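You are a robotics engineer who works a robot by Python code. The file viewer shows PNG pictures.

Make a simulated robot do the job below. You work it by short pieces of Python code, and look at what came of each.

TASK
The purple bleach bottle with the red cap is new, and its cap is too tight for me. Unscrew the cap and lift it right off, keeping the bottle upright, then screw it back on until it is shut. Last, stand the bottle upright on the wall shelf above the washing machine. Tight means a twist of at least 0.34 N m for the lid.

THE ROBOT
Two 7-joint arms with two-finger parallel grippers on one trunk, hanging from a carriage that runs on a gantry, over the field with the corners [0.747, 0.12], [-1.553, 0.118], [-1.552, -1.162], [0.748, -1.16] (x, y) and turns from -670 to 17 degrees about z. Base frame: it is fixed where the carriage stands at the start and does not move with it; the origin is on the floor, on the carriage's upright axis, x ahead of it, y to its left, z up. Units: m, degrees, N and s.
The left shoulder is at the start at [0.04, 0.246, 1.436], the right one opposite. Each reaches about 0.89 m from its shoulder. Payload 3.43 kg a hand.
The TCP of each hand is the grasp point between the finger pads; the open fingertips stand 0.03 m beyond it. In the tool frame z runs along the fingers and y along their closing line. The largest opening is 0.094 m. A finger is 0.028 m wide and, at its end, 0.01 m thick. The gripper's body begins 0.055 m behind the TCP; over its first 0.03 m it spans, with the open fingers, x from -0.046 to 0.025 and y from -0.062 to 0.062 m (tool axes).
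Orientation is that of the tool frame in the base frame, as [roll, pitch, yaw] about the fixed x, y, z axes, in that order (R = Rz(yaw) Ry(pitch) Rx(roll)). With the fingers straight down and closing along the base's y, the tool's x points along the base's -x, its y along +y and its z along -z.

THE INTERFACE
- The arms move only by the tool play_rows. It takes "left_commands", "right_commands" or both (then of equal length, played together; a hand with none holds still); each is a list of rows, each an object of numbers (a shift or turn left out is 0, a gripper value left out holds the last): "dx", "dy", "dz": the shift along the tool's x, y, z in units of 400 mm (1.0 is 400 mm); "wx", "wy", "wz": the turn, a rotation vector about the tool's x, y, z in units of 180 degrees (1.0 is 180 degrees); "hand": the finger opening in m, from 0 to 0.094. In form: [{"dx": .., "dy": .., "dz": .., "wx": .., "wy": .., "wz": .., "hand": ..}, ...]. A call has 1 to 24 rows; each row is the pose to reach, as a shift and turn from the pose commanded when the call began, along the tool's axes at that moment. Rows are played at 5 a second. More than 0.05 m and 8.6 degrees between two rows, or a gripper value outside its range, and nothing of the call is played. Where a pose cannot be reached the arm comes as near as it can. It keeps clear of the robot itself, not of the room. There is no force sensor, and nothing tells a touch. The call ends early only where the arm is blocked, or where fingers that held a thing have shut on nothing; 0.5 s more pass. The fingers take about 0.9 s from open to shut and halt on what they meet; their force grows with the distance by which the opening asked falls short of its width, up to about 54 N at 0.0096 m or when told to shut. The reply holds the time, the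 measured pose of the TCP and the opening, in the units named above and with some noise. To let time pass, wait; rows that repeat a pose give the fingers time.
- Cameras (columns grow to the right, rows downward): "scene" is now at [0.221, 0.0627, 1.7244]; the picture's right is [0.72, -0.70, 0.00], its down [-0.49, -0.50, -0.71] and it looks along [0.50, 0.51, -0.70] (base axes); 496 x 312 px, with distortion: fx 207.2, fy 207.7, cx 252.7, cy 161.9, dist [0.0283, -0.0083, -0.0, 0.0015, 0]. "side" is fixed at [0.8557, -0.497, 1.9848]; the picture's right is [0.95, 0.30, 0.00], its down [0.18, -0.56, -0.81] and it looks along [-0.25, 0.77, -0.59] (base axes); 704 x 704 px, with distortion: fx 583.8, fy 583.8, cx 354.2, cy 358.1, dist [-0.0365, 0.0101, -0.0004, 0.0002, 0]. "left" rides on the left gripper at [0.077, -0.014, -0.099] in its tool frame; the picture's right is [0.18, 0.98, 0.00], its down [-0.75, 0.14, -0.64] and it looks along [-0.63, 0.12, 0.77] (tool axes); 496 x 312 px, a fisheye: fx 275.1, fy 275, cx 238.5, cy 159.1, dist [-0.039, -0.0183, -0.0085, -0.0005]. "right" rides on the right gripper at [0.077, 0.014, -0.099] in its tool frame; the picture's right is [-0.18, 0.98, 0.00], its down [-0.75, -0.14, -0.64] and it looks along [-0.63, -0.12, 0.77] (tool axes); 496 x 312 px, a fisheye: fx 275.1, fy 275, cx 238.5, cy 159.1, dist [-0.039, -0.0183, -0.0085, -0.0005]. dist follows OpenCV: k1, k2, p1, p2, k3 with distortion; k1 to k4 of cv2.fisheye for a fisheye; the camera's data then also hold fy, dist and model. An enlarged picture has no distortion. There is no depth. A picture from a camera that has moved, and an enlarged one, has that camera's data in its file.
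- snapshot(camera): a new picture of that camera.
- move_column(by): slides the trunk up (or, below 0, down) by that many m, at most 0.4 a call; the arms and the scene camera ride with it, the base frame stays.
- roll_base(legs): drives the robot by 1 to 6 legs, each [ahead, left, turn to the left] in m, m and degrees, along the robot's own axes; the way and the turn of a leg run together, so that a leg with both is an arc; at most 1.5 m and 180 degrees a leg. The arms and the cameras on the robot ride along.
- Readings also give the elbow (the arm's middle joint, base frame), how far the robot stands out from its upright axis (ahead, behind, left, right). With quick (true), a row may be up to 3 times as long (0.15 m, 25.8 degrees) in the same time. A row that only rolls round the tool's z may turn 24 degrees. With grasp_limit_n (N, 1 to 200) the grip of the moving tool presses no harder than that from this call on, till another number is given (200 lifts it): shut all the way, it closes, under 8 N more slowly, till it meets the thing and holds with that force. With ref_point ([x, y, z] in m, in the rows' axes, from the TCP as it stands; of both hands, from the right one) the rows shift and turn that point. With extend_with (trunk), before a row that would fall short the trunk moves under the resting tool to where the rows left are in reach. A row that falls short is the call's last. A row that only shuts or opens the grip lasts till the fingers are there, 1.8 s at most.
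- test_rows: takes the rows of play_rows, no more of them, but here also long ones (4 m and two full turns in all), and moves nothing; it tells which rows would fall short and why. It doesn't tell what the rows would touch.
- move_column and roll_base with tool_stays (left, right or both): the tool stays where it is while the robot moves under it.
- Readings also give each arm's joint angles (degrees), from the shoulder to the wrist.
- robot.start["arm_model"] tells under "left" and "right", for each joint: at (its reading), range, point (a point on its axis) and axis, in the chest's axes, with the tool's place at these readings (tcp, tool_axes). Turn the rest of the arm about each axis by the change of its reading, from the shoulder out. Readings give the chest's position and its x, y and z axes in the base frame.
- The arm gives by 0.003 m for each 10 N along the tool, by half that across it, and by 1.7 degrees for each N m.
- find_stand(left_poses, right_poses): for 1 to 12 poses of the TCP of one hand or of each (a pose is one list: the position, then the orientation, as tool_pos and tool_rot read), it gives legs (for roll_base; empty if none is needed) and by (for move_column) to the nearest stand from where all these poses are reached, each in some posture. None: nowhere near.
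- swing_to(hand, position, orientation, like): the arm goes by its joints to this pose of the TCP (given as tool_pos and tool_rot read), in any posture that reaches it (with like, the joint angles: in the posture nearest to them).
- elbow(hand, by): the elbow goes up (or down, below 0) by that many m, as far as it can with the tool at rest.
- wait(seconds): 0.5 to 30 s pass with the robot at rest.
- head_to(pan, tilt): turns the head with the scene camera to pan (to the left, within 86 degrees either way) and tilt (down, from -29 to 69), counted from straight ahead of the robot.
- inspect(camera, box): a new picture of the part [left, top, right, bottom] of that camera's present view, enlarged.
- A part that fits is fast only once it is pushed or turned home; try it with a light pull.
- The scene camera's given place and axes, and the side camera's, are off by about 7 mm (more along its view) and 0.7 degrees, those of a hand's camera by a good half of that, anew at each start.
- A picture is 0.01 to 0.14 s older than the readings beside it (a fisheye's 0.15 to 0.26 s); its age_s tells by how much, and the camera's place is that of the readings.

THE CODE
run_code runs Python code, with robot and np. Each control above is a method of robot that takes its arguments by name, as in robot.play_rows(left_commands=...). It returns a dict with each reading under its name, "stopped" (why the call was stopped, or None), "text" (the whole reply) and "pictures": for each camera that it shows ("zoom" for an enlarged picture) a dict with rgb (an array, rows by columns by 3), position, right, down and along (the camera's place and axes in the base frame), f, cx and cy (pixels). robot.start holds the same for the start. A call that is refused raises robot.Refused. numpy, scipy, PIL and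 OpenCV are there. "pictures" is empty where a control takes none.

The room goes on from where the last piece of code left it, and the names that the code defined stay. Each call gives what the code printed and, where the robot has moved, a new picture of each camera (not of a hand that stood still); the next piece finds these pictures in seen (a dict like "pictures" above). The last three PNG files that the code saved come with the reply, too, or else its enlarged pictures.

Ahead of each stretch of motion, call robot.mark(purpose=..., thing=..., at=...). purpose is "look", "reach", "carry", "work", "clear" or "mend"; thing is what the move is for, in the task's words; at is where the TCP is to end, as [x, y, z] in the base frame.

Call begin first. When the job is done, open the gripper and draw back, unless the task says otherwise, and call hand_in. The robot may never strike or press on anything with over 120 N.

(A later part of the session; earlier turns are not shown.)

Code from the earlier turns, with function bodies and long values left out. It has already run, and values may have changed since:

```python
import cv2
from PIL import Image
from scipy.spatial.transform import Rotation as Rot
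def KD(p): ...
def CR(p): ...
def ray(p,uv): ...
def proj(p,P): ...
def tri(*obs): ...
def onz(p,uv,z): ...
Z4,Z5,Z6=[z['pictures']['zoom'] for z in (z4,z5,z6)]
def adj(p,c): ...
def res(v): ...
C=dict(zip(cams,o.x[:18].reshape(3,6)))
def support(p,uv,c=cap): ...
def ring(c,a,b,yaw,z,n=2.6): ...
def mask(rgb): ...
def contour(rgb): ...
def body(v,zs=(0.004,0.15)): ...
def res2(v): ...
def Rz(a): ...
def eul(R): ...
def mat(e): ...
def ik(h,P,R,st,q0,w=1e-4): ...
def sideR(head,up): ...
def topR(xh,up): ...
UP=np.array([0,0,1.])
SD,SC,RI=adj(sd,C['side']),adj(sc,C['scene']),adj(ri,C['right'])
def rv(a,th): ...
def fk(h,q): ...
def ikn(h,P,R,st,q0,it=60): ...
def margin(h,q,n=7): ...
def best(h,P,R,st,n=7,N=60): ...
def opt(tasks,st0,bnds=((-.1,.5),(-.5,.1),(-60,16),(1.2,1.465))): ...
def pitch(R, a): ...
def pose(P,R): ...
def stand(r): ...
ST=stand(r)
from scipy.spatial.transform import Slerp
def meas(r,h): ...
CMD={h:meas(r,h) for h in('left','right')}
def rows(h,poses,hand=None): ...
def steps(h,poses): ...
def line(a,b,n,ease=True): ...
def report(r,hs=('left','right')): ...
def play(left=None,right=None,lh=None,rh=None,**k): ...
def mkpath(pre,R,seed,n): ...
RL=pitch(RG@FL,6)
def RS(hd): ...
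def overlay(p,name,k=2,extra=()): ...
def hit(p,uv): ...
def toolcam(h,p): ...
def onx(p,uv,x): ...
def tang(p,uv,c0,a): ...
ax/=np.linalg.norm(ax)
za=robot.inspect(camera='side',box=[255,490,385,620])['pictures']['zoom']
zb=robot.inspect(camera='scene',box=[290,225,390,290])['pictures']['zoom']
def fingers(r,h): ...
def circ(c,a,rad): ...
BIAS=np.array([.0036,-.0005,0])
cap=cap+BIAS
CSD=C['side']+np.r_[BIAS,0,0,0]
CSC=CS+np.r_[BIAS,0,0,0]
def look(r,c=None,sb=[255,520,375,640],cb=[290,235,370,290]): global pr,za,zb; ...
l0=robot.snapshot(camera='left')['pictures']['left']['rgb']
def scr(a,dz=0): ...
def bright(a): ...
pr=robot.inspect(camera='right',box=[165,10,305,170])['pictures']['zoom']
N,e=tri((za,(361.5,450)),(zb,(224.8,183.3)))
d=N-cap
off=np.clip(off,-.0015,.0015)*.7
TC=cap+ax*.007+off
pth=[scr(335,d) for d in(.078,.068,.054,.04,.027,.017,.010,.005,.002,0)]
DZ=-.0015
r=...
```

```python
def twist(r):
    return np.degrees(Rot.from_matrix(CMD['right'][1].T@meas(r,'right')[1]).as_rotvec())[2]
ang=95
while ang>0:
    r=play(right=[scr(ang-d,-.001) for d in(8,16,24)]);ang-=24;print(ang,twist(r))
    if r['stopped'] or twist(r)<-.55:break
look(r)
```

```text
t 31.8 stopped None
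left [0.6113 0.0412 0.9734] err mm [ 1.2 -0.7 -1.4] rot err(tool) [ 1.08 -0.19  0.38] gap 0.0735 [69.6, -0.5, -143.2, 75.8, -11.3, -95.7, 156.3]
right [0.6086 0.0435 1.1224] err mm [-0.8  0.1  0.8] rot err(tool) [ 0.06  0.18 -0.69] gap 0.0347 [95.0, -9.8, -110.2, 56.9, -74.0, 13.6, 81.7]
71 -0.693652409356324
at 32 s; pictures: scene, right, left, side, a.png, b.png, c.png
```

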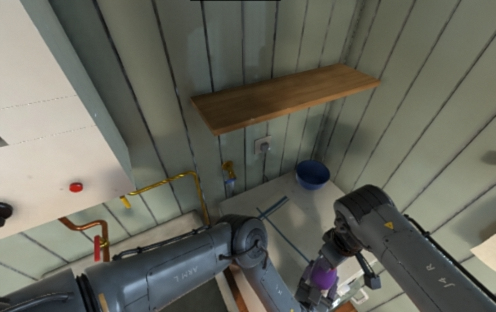

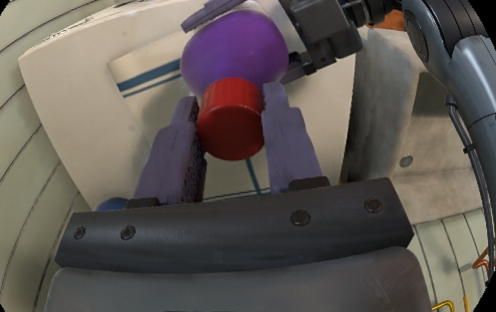

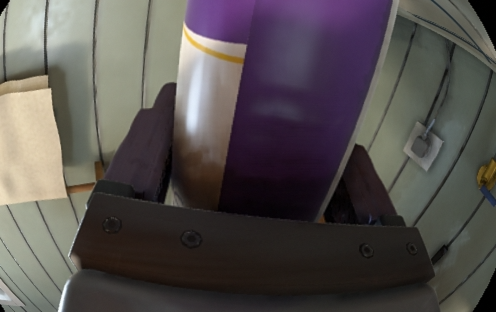

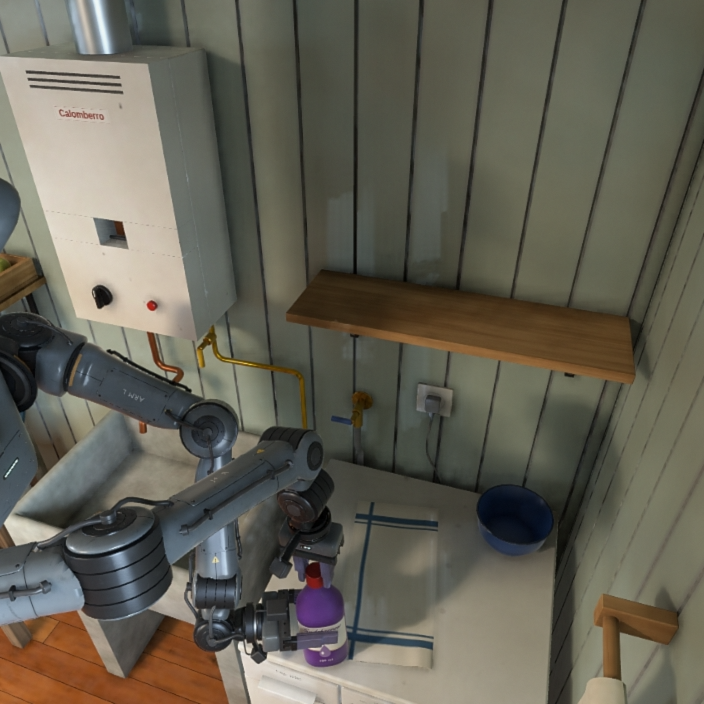

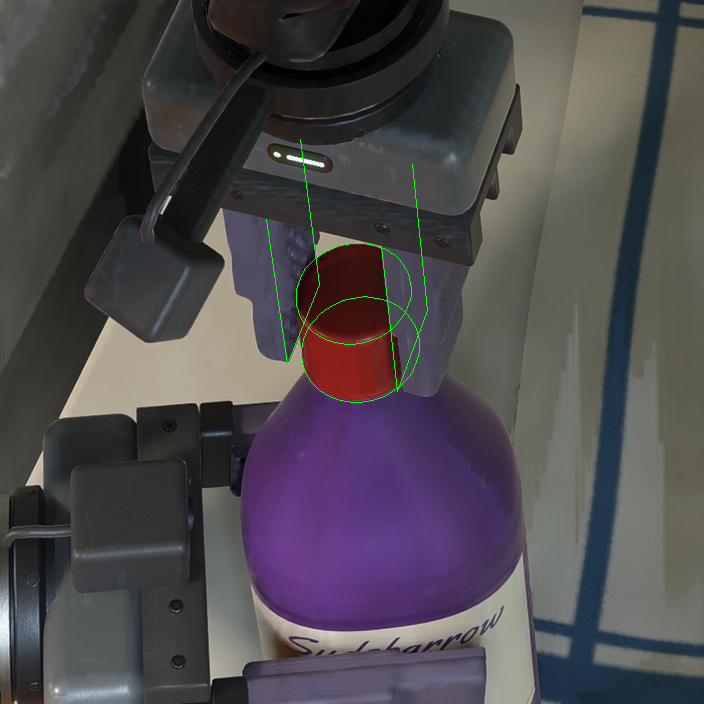

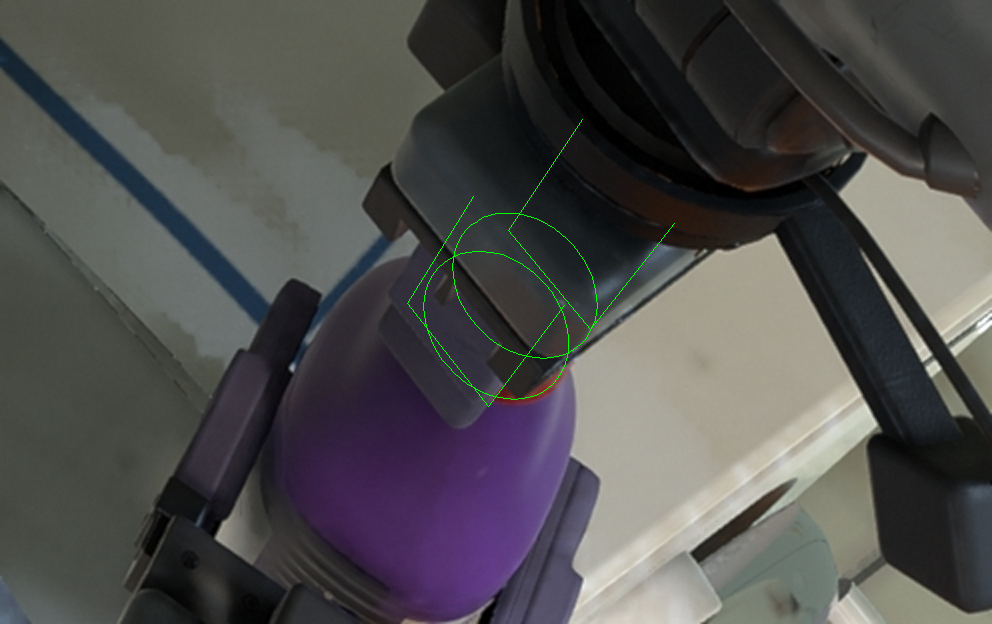

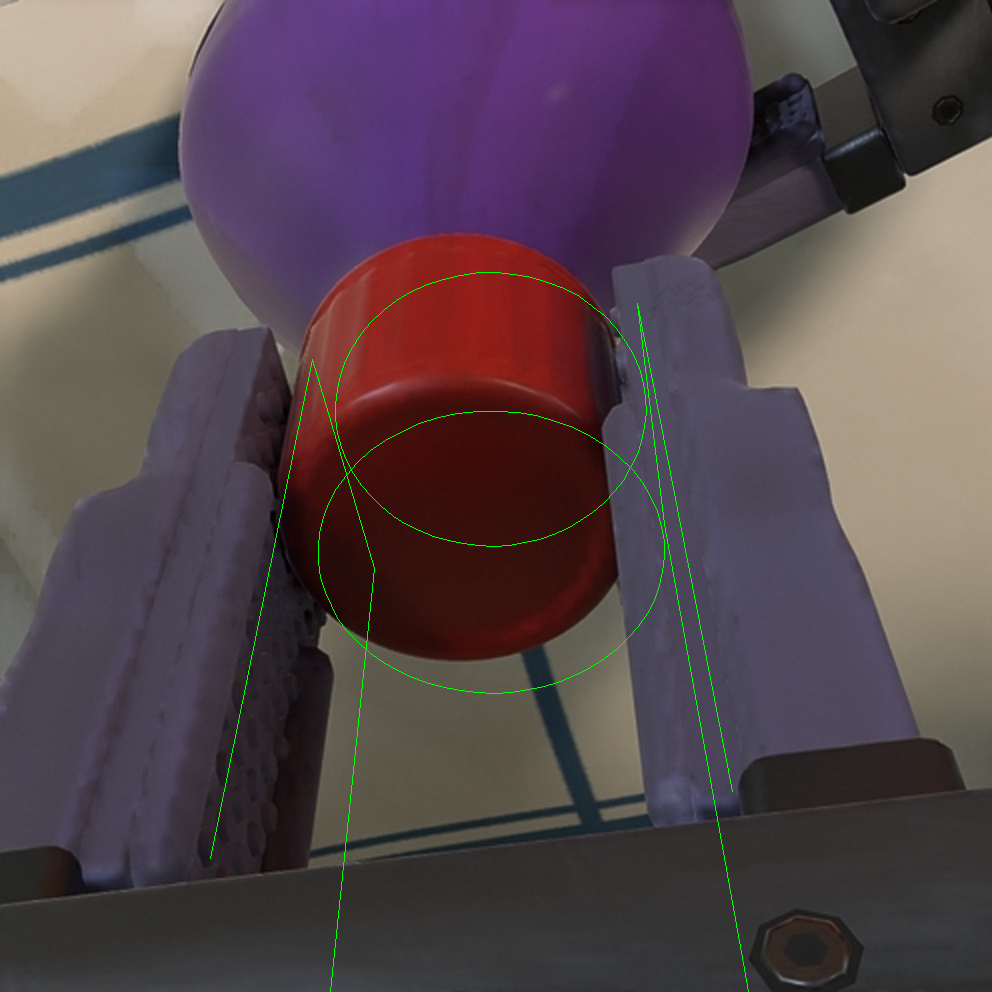

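```python
c0=robot.inspect(camera='right',box=[180,65,290,170])['pictures']['zoom']['rgb']
r=play(right=[scr(ang-d,-.0005) for d in(3,6)]);ang-=6;print(ang,twist(r))
c1=robot.inspect(camera='right',box=[180,65,290,170])['pictures']['zoom']['rgb'];l1=robot.snapshot(camera='left')['pictures']['left']['rgb']
Image.fromarray(bright(np.vstack([np.hstack([c0,c1]),np.hstack([l0,l1])]))).save('a.png')
```

```text
t 32.6 stopped None
left [0.6115 0.0413 0.9734] err mm [ 1.4 -0.6 -1.4] rot err(tool) [1.28 0.01 0.34] gap 0.0735 [69.4, -0.8, -143.6, 75.2, -11.2, -95.2, 156.6]
right [0.6092 0.0441 1.1222] err mm [-0.2  0.7  0.2] rot err(tool) [-0.16  0.1  -0.69] gap 0.0347 [95.7, -10.1, -112.3, 57.4, -72.1, 15.3, 88.8]
65 -0.686828425402926
at 33 s; pictures: scene, right, side, a.png
```

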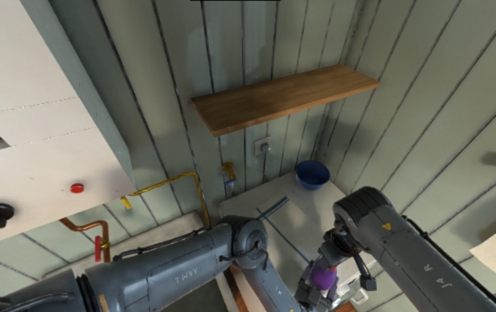

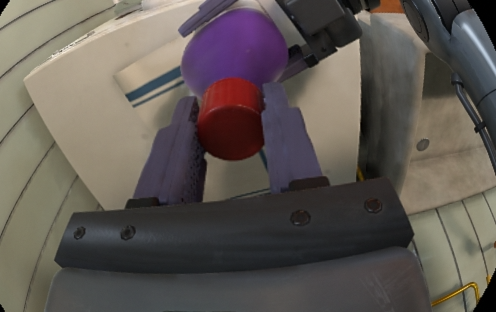

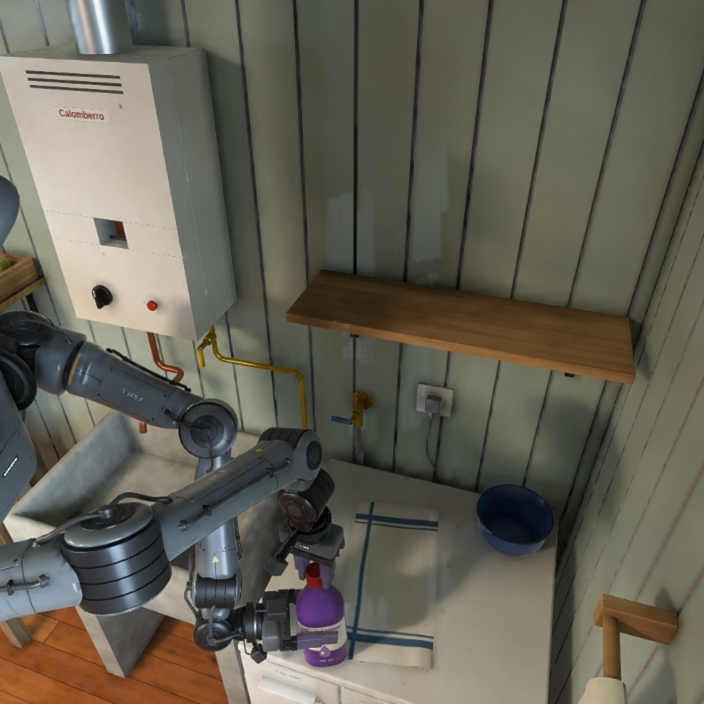

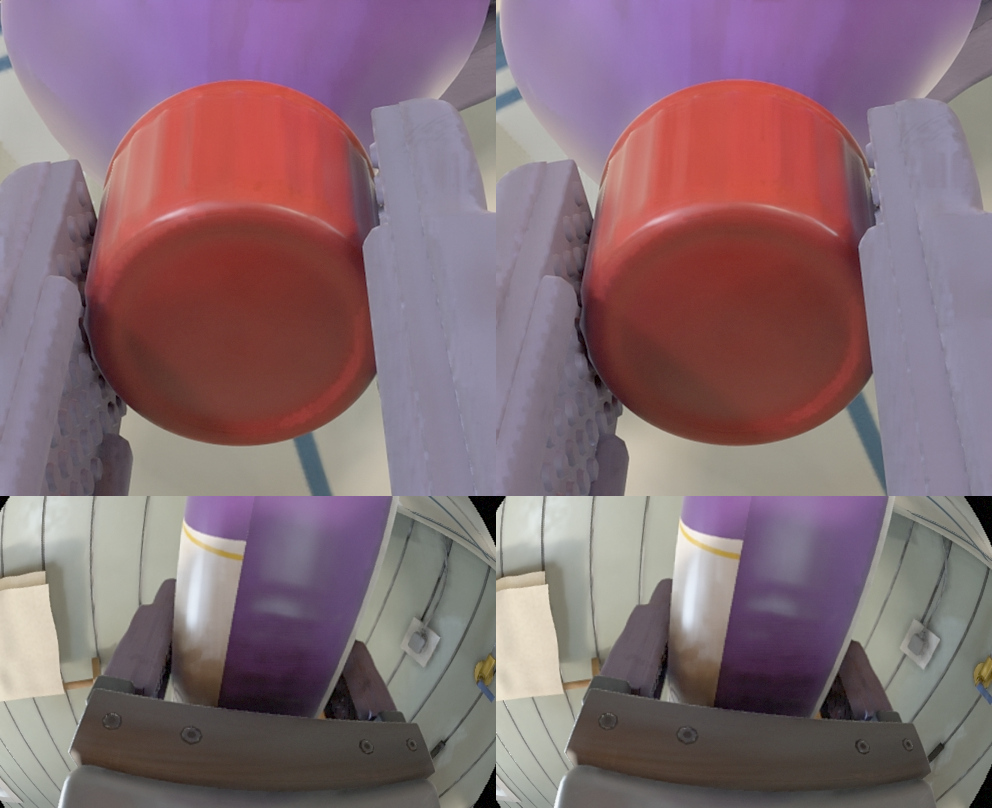

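```python
from scipy.interpolate import CubicSpline,PchipInterpolator
def curve(pts,n,ease=(True,True)):
    pts=np.array(pts);d=np.r_[0,np.cumsum(np.linalg.norm(np.diff(pts,axis=0),axis=1))];f=PchipInterpolator(d/d[-1],pts)
    t=np.arange(1,n+1)/n;u=.35*t+.65*(3*t**2-2*t**3);return f(u),u
p0,R0=CMD['right'];park=np.array([.64,-.25,1.25])
P,u=curve([p0,p0+ax*.045,p0+[0,-.06,.095],park],11)
pth=[(p0,R0)]+[(p,R0) for p in P]
print(steps('right',pth),robot.test_rows(right_commands=rows('right',pth))['text'])
robot.mark(purpose='clear',thing='red cap',at=park.tolist())
r=play(right=pth,rh=.065);print(r['right_elbow'])
za=adj(robot.inspect(camera='side',box=[260,555,380,675])['pictures']['zoom'],CSD)
zb=adj(robot.inspect(camera='scene',box=[285,245,365,300])['pictures']['zoom'],CSC)
ex=[circ(cap,ax,.017),circ(cap-ax*.028,ax,.0177)]
overlay(za,'a.png',1,ex);overlay(zb,'b.png',2,ex)
zs=robot.inspect(camera='scene',box=[185,50,385,150])['pictures']['zoom'];Image.fromarray(cv2.resize(zs['rgb'],None,fx=2,fy=2,interpolation=cv2.INTER_CUBIC)).save('c.png')
```

```text
(np.float64(0.04416087204845894), np.float64(0.0)) every row is in reach
t 35.8 stopped None
left [0.6114 0.0415 0.9734] err mm [ 1.3 -0.4 -1.4] rot err(tool) [-0.02  0.13  0.14] gap 0.0735 [68.9, -0.4, -142.3, 75.0, -11.3, -95.5, 155.9]
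right [ 0.6396 -0.2503  1.2506] err mm [-0.4 -0.3  0.6] rot err(tool) [-0.25 -0.08 -0.08] gap 0.0645 [122.0, 37.4, -120.7, 104.6, -72.8, 19.8, 83.9]
[0.4943, -0.5069, 1.5749]
at 36 s; pictures: scene, right, left, side, a.png, b.png, c.png
```

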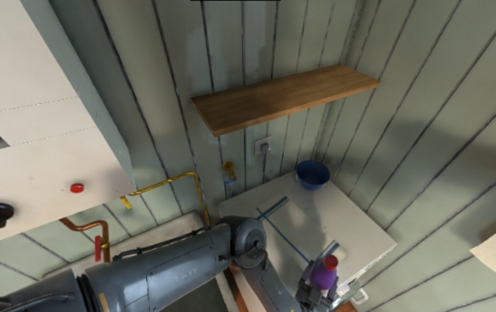

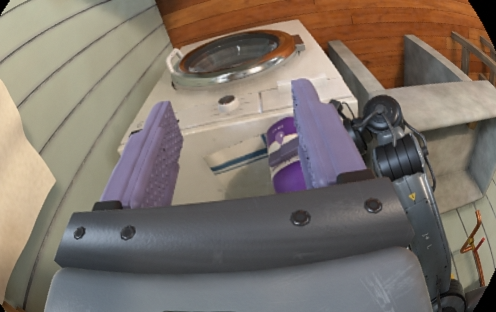

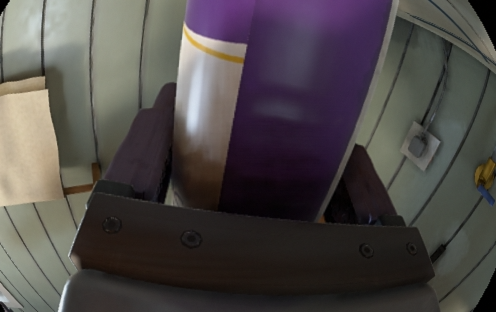

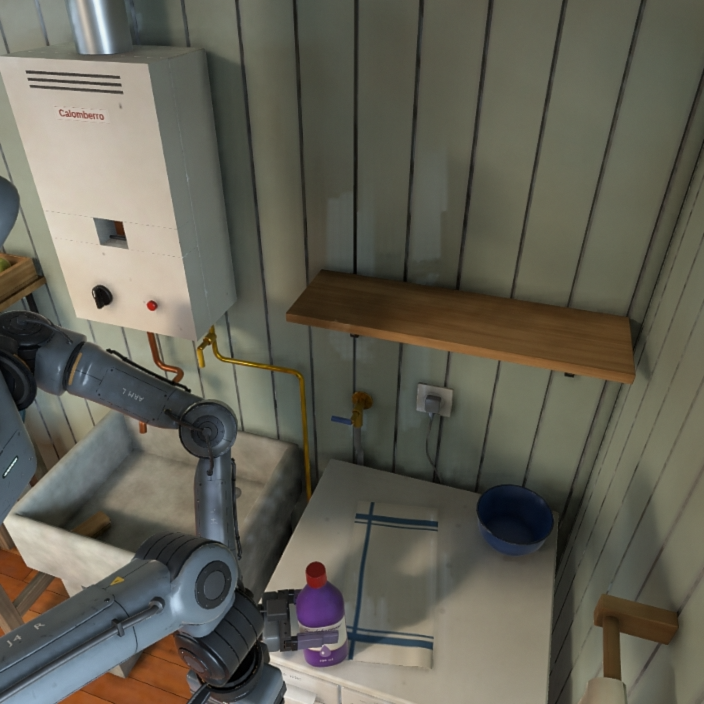

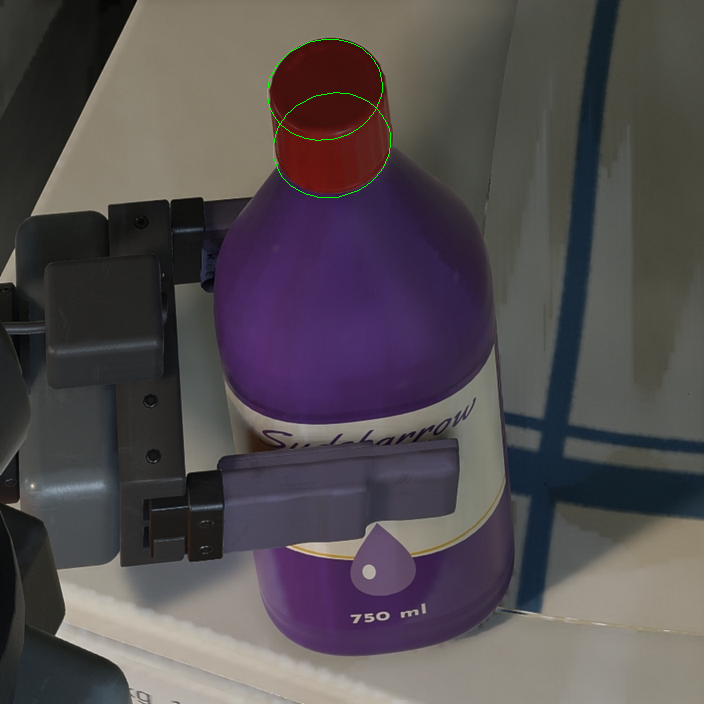

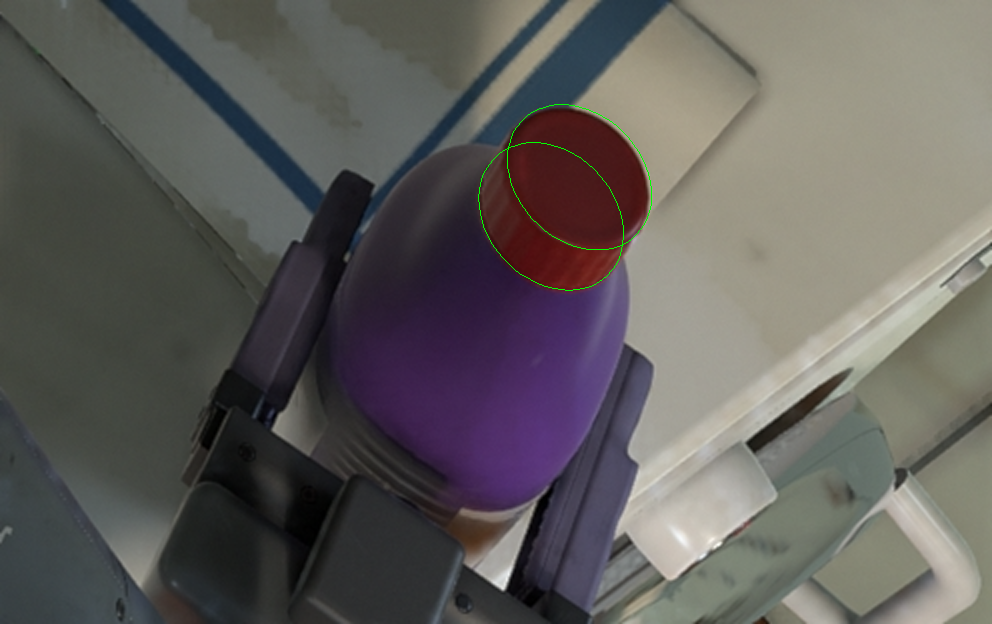

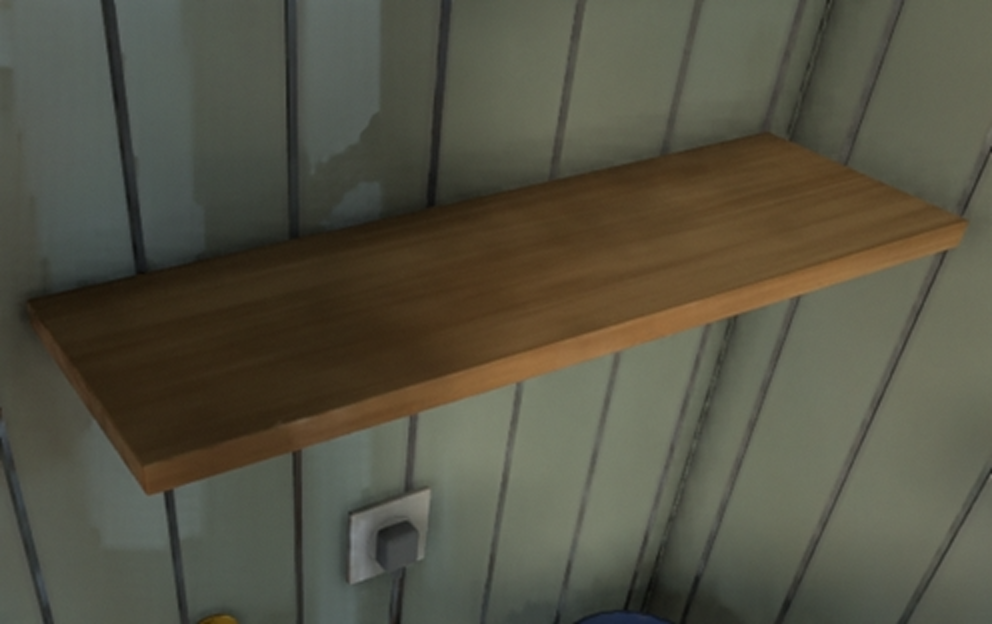

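```python
zs2=adj(zs,CSC);z4a=adj(Z4,CSD);z5a=adj(Z5,C['scene']+np.r_[BIAS,0,0,0])
for n,a,b,c_ in [('FL',(146,249),(28,321),(143,464)),('BL',(38,168),(93,243.5),(26,301)),('FR',(472,66),(657,433),(968,220)),('BR',(365,32.5),(645,328),(767,131))]:
    print(n,tri((z5a,a),(z4a,b),(zs2,np.array(c_)/2-.25)))
nb=np.array([-.041,-.005,1]);nb/=np.linalg.norm(nb)
RUP=Rot.align_vectors([UP],[nb])[0].as_matrix()@RL
def RH(hd):return Rz(hd-26.5)@RUP
p0=CMD['left'][0];ZS=1.396+(0.9736-0.840);print(ZS)
goal=np.array([.79,.478,ZS]);HD=38
way=[p0,p0+[0,0,.05],[.68,.11,1.22],[.74,.21,1.47],[.765,.29,ZS+.035],[.785,.42,ZS+.035],goal+[0,0,.02]]
P,u=curve(way,30);sl=Slerp([0,.05,.3,1],Rot.from_matrix([RL,RL,RH(26.5),RH(HD)]))
carry=[(p,sl(min(t,1)).as_matrix()) for p,t in zip(P,u)]
print(steps('left',carry))
print(robot.test_rows(left_commands=rows('left',carry[1::2]+[(goal,RH(HD)),(goal-RH(HD)[:,2]*.12,RH(HD))]))['text'])
q=np.array(r['left_joint angles'])
for i,(p,R) in enumerate(carry):
    q,e,J=ikn('left',p,R,ST,q)
    if i%2:print(i,p.round(3),q.round(0),J[3].round(2))
print('heater',tri((SC,(140,232)),(SD,(195,341))))
```

```text
FL (array([0.4286, 0.3829, 1.3986]), [0.0006, 0.0006, 0.0008])
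BL (array([0.4284, 0.5847, 1.395 ]), [0.001, 0.0011, 0.0018])
FR (array([1.0671, 0.3843, 1.3965]), [0.0004, 0.0003, 0.0005])
BR (array([1.0684, 0.5853, 1.3957]), [0.0015, 0.0011, 0.0015])
1.5295999999999998
(np.float64(0.04099214192718907), np.float64(0.7248042328042317))
every row is in reach
1 [0.61  0.042 1.002] [  72.    2. -140.   81.  -12.  -98.  155.] [0.38 0.16 1.31]
3 [0.611 0.043 1.041] [  76.    6. -136.   89.  -14. -100.  152.] [0.39 0.18 1.33]
5 [0.623 0.053 1.088] [  81.   10. -132.   95.  -15.  -99.  149.] [0.38 0.21 1.36]
7 [0.646 0.075 1.141] [  87.   16. -128.  100.  -17.  -95.  145.] [0.38 0.24 1.4 ]
9 [0.673 0.102 1.2  ] [  92.   23. -122.  103.  -20.  -89.  140.] [0.36 0.27 1.43]
11 [0.692 0.126 1.266] [  93.   29. -112.  104.  -24.  -85.  133.] [0.34 0.3  1.44]
13 [0.709 0.151 1.336] [ 90.  34. -97. 104. -29. -82. 124.] [0.32 0.32 1.43]
15 [0.725 0.178 1.406] [ 88.  36. -81. 101. -37. -79. 118.] [0.31 0.33 1.43]
17 [0.74 0.21 1.47] [ 89.  35. -72.  95. -42. -75. 113.] [0.31 0.33 1.44]
19 [0.755 0.251 1.538] [ 93.  34. -67.  86. -45. -69. 109.] [0.32 0.32 1.47]
21 [0.767 0.3   1.565] [ 97.  36. -70.  79. -41. -62. 104.] [0.31 0.33 1.48]
23 [0.777 0.359 1.565] [ 99.  38. -74.  73. -34. -55.  99.] [0.3  0.34 1.49]
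25 [0.784 0.413 1.565] [100.  39. -77.  65. -29. -49.  95.] [0.29 0.34 1.49]
27 [0.788 0.452 1.559] [100.  39. -78.  59. -26. -44.  92.] [0.29 0.34 1.49]
29 [0.79  0.478 1.55 ] [100.  39. -80.  55. -24. -40.  90.] [0.29 0.34 1.49]
heater (array([0.2007, 0.3926, 1.2799]), [0.0021, 0.0021])
at 36 s; pictures: scene, side
```

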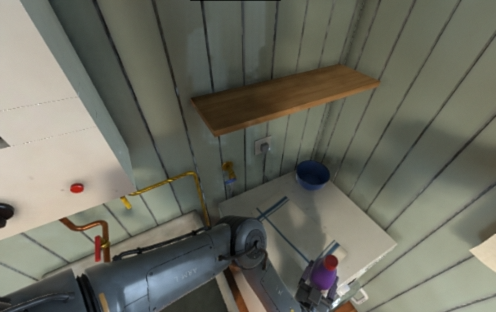

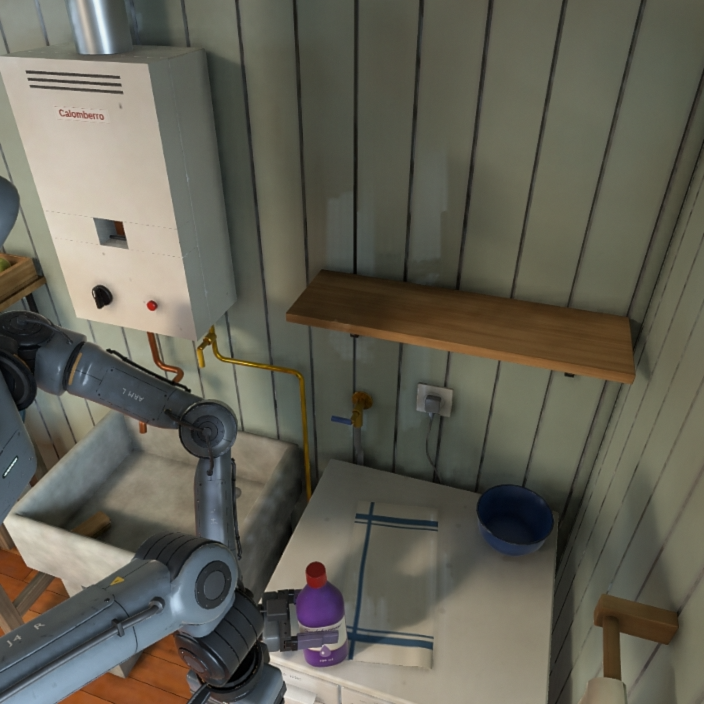

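```python
goal=np.array([.805,.478,ZS])
way=[p0,p0+[0,0,.045],[.70,.105,1.21],[.765,.19,1.44],[.79,.285,ZS+.035]]
P,u=curve(way,20);sl=Slerp([0,.06,.35,1],Rot.from_matrix([RL,RL,RH(26.5),RH(33)]))
carry=[(p,sl(min(t,1)).as_matrix()) for p,t in zip(P,u)]
print(steps('left',carry),robot.test_rows(left_commands=rows('left',carry+[(goal+[0,0,.03],RH(HD)),(goal,RH(HD))]))['text'])
robot.mark(purpose='carry',thing='purple bleach bottle to the wall shelf',at=goal.tolist())
r=play(left=carry);print(r['left_elbow'],r['chest position'])
za=adj(robot.inspect(camera='side',box=[400,140,580,370])['pictures']['zoom'],CSD)
zb=adj(robot.inspect(camera='scene',box=[270,0,440,130])['pictures']['zoom'],CSC)
l1=robot.snapshot(camera='left')['pictures']['left']['rgb']
Image.fromarray(np.hstack([l0,l1])).save('c.png')
pref=np.array([.6114,.0415,.9734]);capT=RL.T@(cap-pref);axT=RL.T@nb
def bmodel(r,hd):
    p,R=meas(r,'left');c_=p+R@capT;a=R@axT;b=c_-a*.273
    return [circ(c_,a,.017),np.array([c_,b])]+[ring(b+a*z,.0442,.035,hd,(b+a*z)[2]) for z in(.006,.15)]
overlay(za,'a.png',1,bmodel(r,33));overlay(zb,'b.png',2,bmodel(r,33))
```

```text
(np.float64(0.045459349904557605), np.float64(0.6608750000000028)) every row is in reach
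t 40.9 stopped None
left [0.7911 0.2828 1.5628] err mm [ 1.1 -2.2 -1.8] rot err(tool) [ 0.31 -0.06 -0.03] gap 0.0735 [106.9, 32.0, -85.1, 73.5, -42.6, -54.5, 115.3]
right [ 0.6402 -0.2507  1.2504] err mm [ 0.2 -0.7  0.4] rot err(tool) [-0.15  0.12 -0.19] gap 0.0645 [122.0, 37.3, -120.7, 104.6, -72.9, 19.8, 84.0]
[0.3144, 0.3051, 1.5247] [0.1011, -0.1656, 1.4363]
at 41 s; pictures: scene, left, side, c.png, a.png, b.png
```

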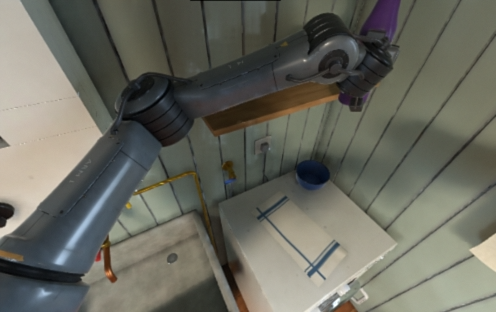

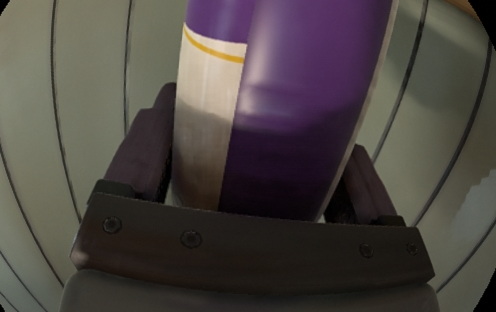

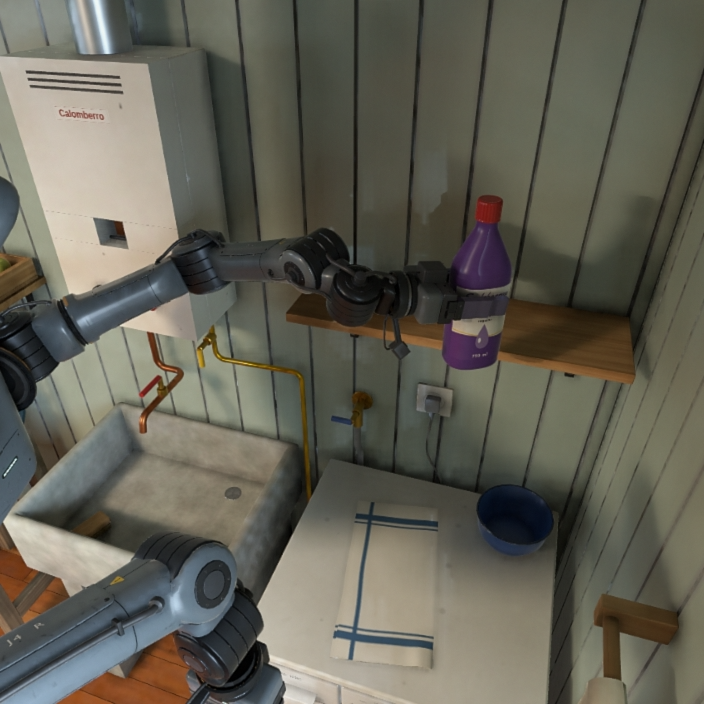

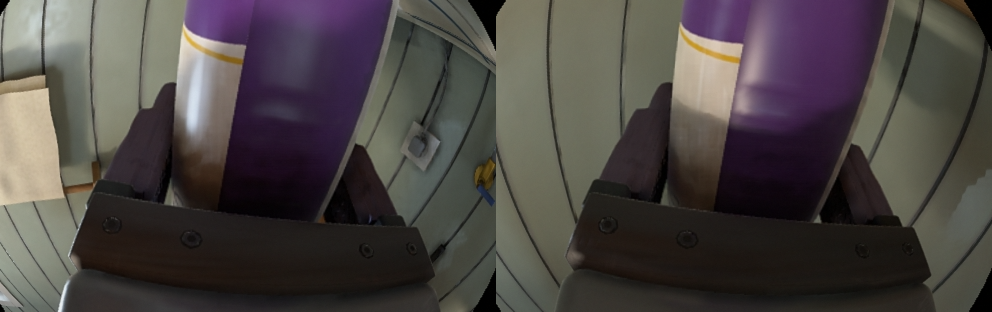

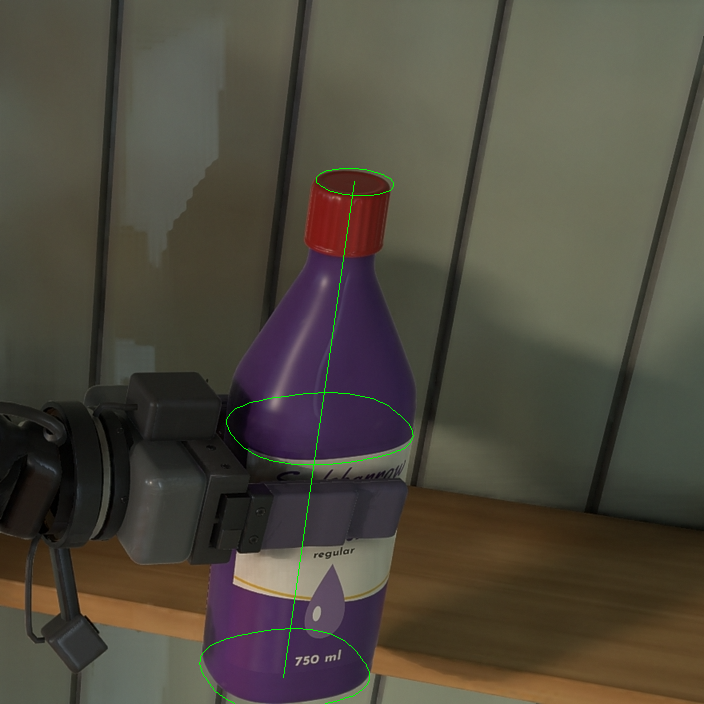

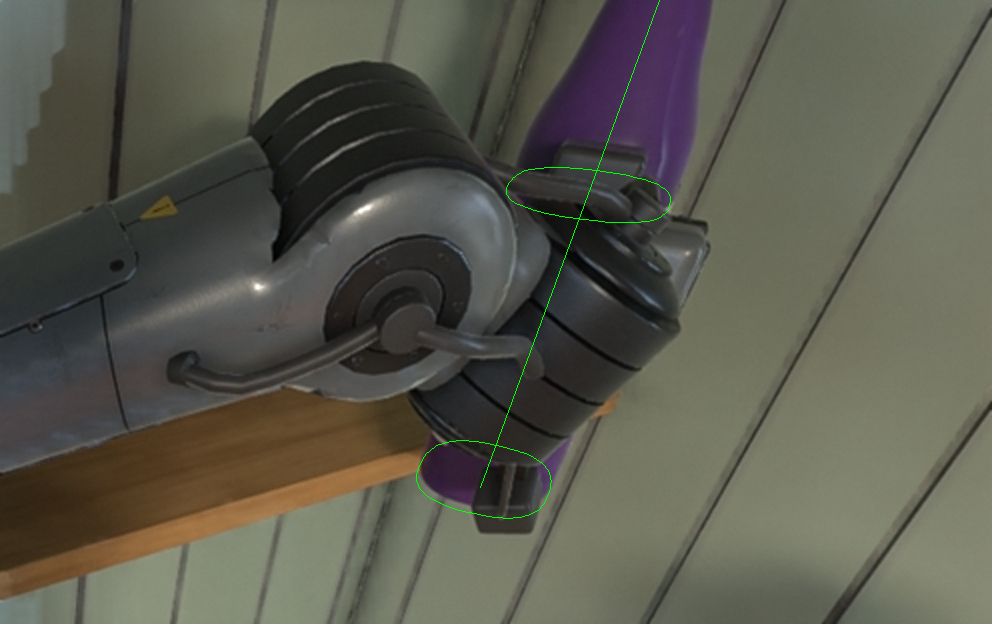

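```python
RF=rv(np.array([-.15,.989,0]),np.radians(.5))@RH(HD);RF=Rot.from_matrix(RF).as_matrix()
p1,R1=CMD['left']
P,u=curve([p1,[.80,.41,ZS+.034],goal+[0,-.005,.02],goal+[0,0,.004]],12);sl=Slerp([0,.8,1],Rot.from_matrix([R1,RF,RF]))
pth=[(p,sl(min(t,1)).as_matrix()) for p,t in zip(P,u)]+[(goal,RF)]
r=play(left=pth);print(r['left_elbow'])
def look2(r):
    global za,zb,l1
    za=adj(robot.inspect(camera='side',box=[360,150,540,345])['pictures']['zoom'],CSD)
    zb=adj(robot.inspect(camera='side',box=[400,270,500,360])['pictures']['zoom'],CSD)
    l1=robot.snapshot(camera='left')['pictures']['left']['rgb']
    Image.fromarray(np.hstack([l0,l1])).save('c.png')
    overlay(za,'a.png',1,bmodel(r,HD));Image.fromarray(bright(zb['rgb'])).save('b.png')
look2(r)
```

```text
t 43.8 stopped None
left [0.8063 0.4786 1.5282] err mm [ 1.3  0.6 -1.4] rot err(tool) [0.02 0.25 0.11] gap 0.0735 [104.8, 35.5, -94.0, 49.8, -23.7, -34.7, 100.8]
right [ 0.6401 -0.2509  1.2502] err mm [ 0.1 -0.9  0.2] rot err(tool) [-0.15  0.12 -0.19] gap 0.0645 [121.9, 37.3, -120.7, 104.6, -72.7, 19.7, 84.0]
[0.3045, 0.3244, 1.51]
at 44 s; pictures: scene, left, side, c.png, a.png, b.png
```

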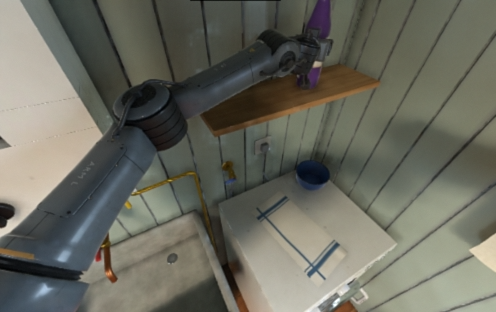

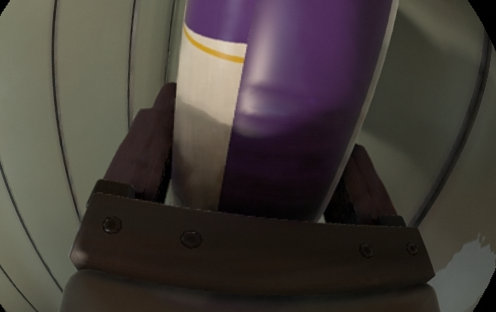

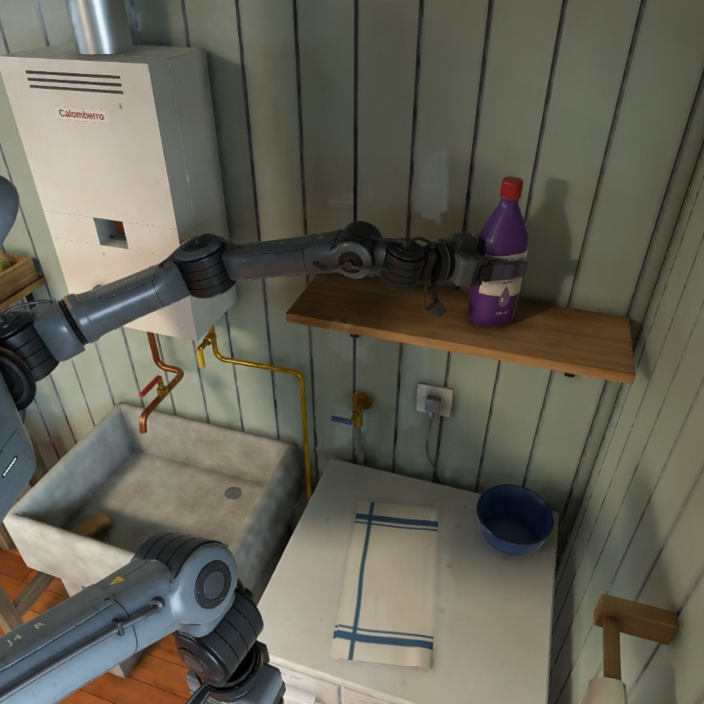

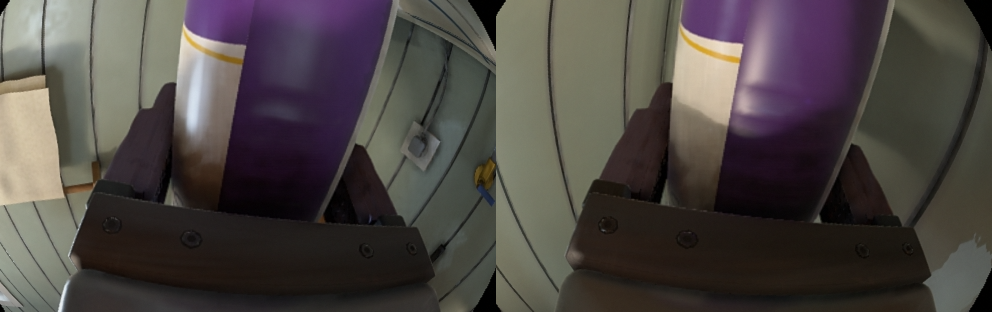

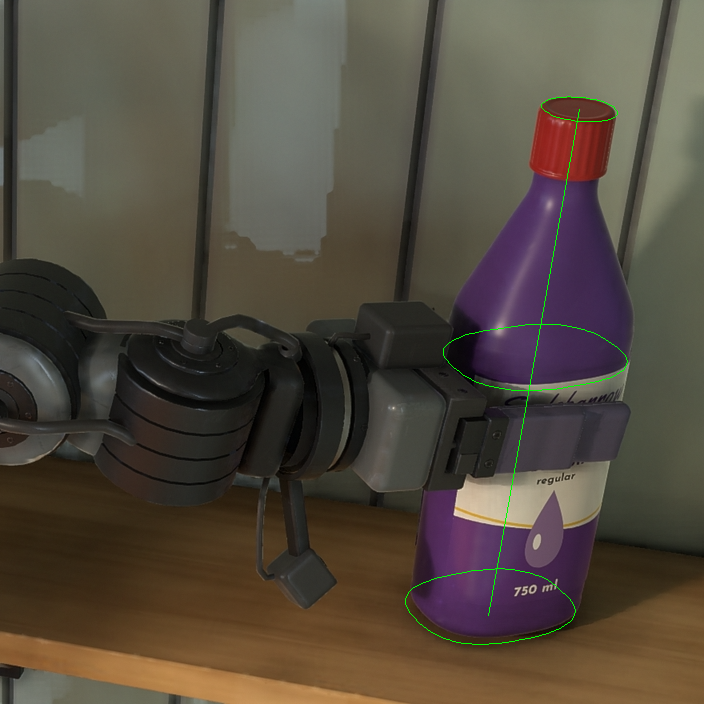

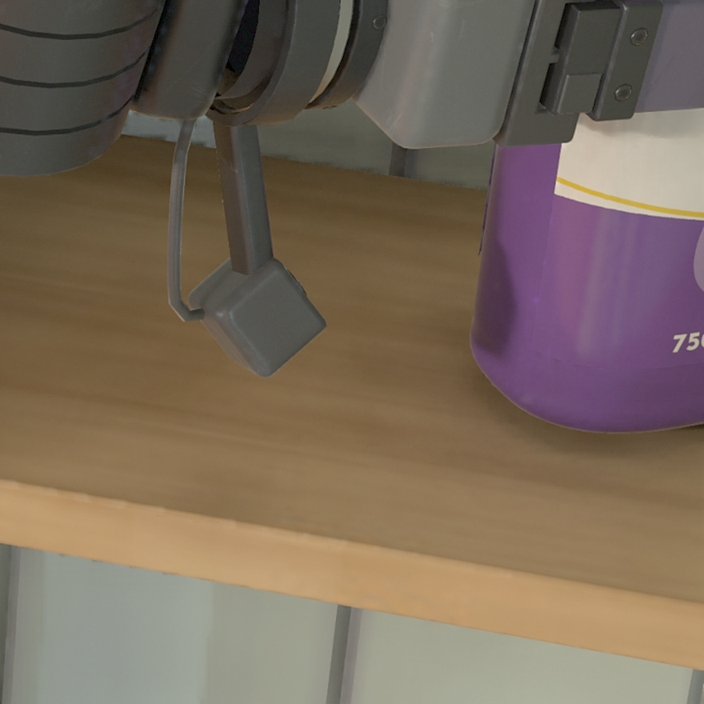

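```python
zprev=r['left_tool_pos'][2]
for k in range(1,6):
    r=play(left=[(goal-[0,0,.003*k],RF)]);z=r['left_tool_pos'][2]
    print(k,zprev-z)
    if zprev-z<.0015 or z-CMD['left'][0][2]>.0005 or r['stopped']:break
    zprev=z
look2(r)
```

```text
t 44.3 stopped None
left [0.8053 0.4782 1.5248] err mm [ 0.3  0.2 -1.8] rot err(tool) [0.02 0.25 0.11] gap 0.0735 [104.5, 35.7, -94.0, 50.2, -23.5, -34.9, 100.9]
right [ 0.6401 -0.2509  1.2503] err mm [ 0.1 -0.9  0.3] rot err(tool) [-0.15  0.12 -0.19] gap 0.0645 [121.9, 37.3, -120.7, 104.6, -72.8, 19.7, 84.0]
1 0.0034000000000000696
t 44.8 stopped None
left [0.8055 0.4778 1.5236] err mm [ 0.5 -0.2  0. ] rot err(tool) [-0.08  0.16  0.04] gap 0.0735 [104.3, 35.9, -94.0, 50.6, -23.2, -35.1, 100.9]
right [ 0.6402 -0.2508  1.2504] err mm [ 0.2 -0.8  0.4] rot err(tool) [-0.15  0.12 -0.19] gap 0.0645 [121.9, 37.3, -120.7, 104.6, -72.7, 19.7, 84.0]
2 0.0011999999999998678
at 45 s; pictures: scene, left, side, c.png, a.png, b.png
```

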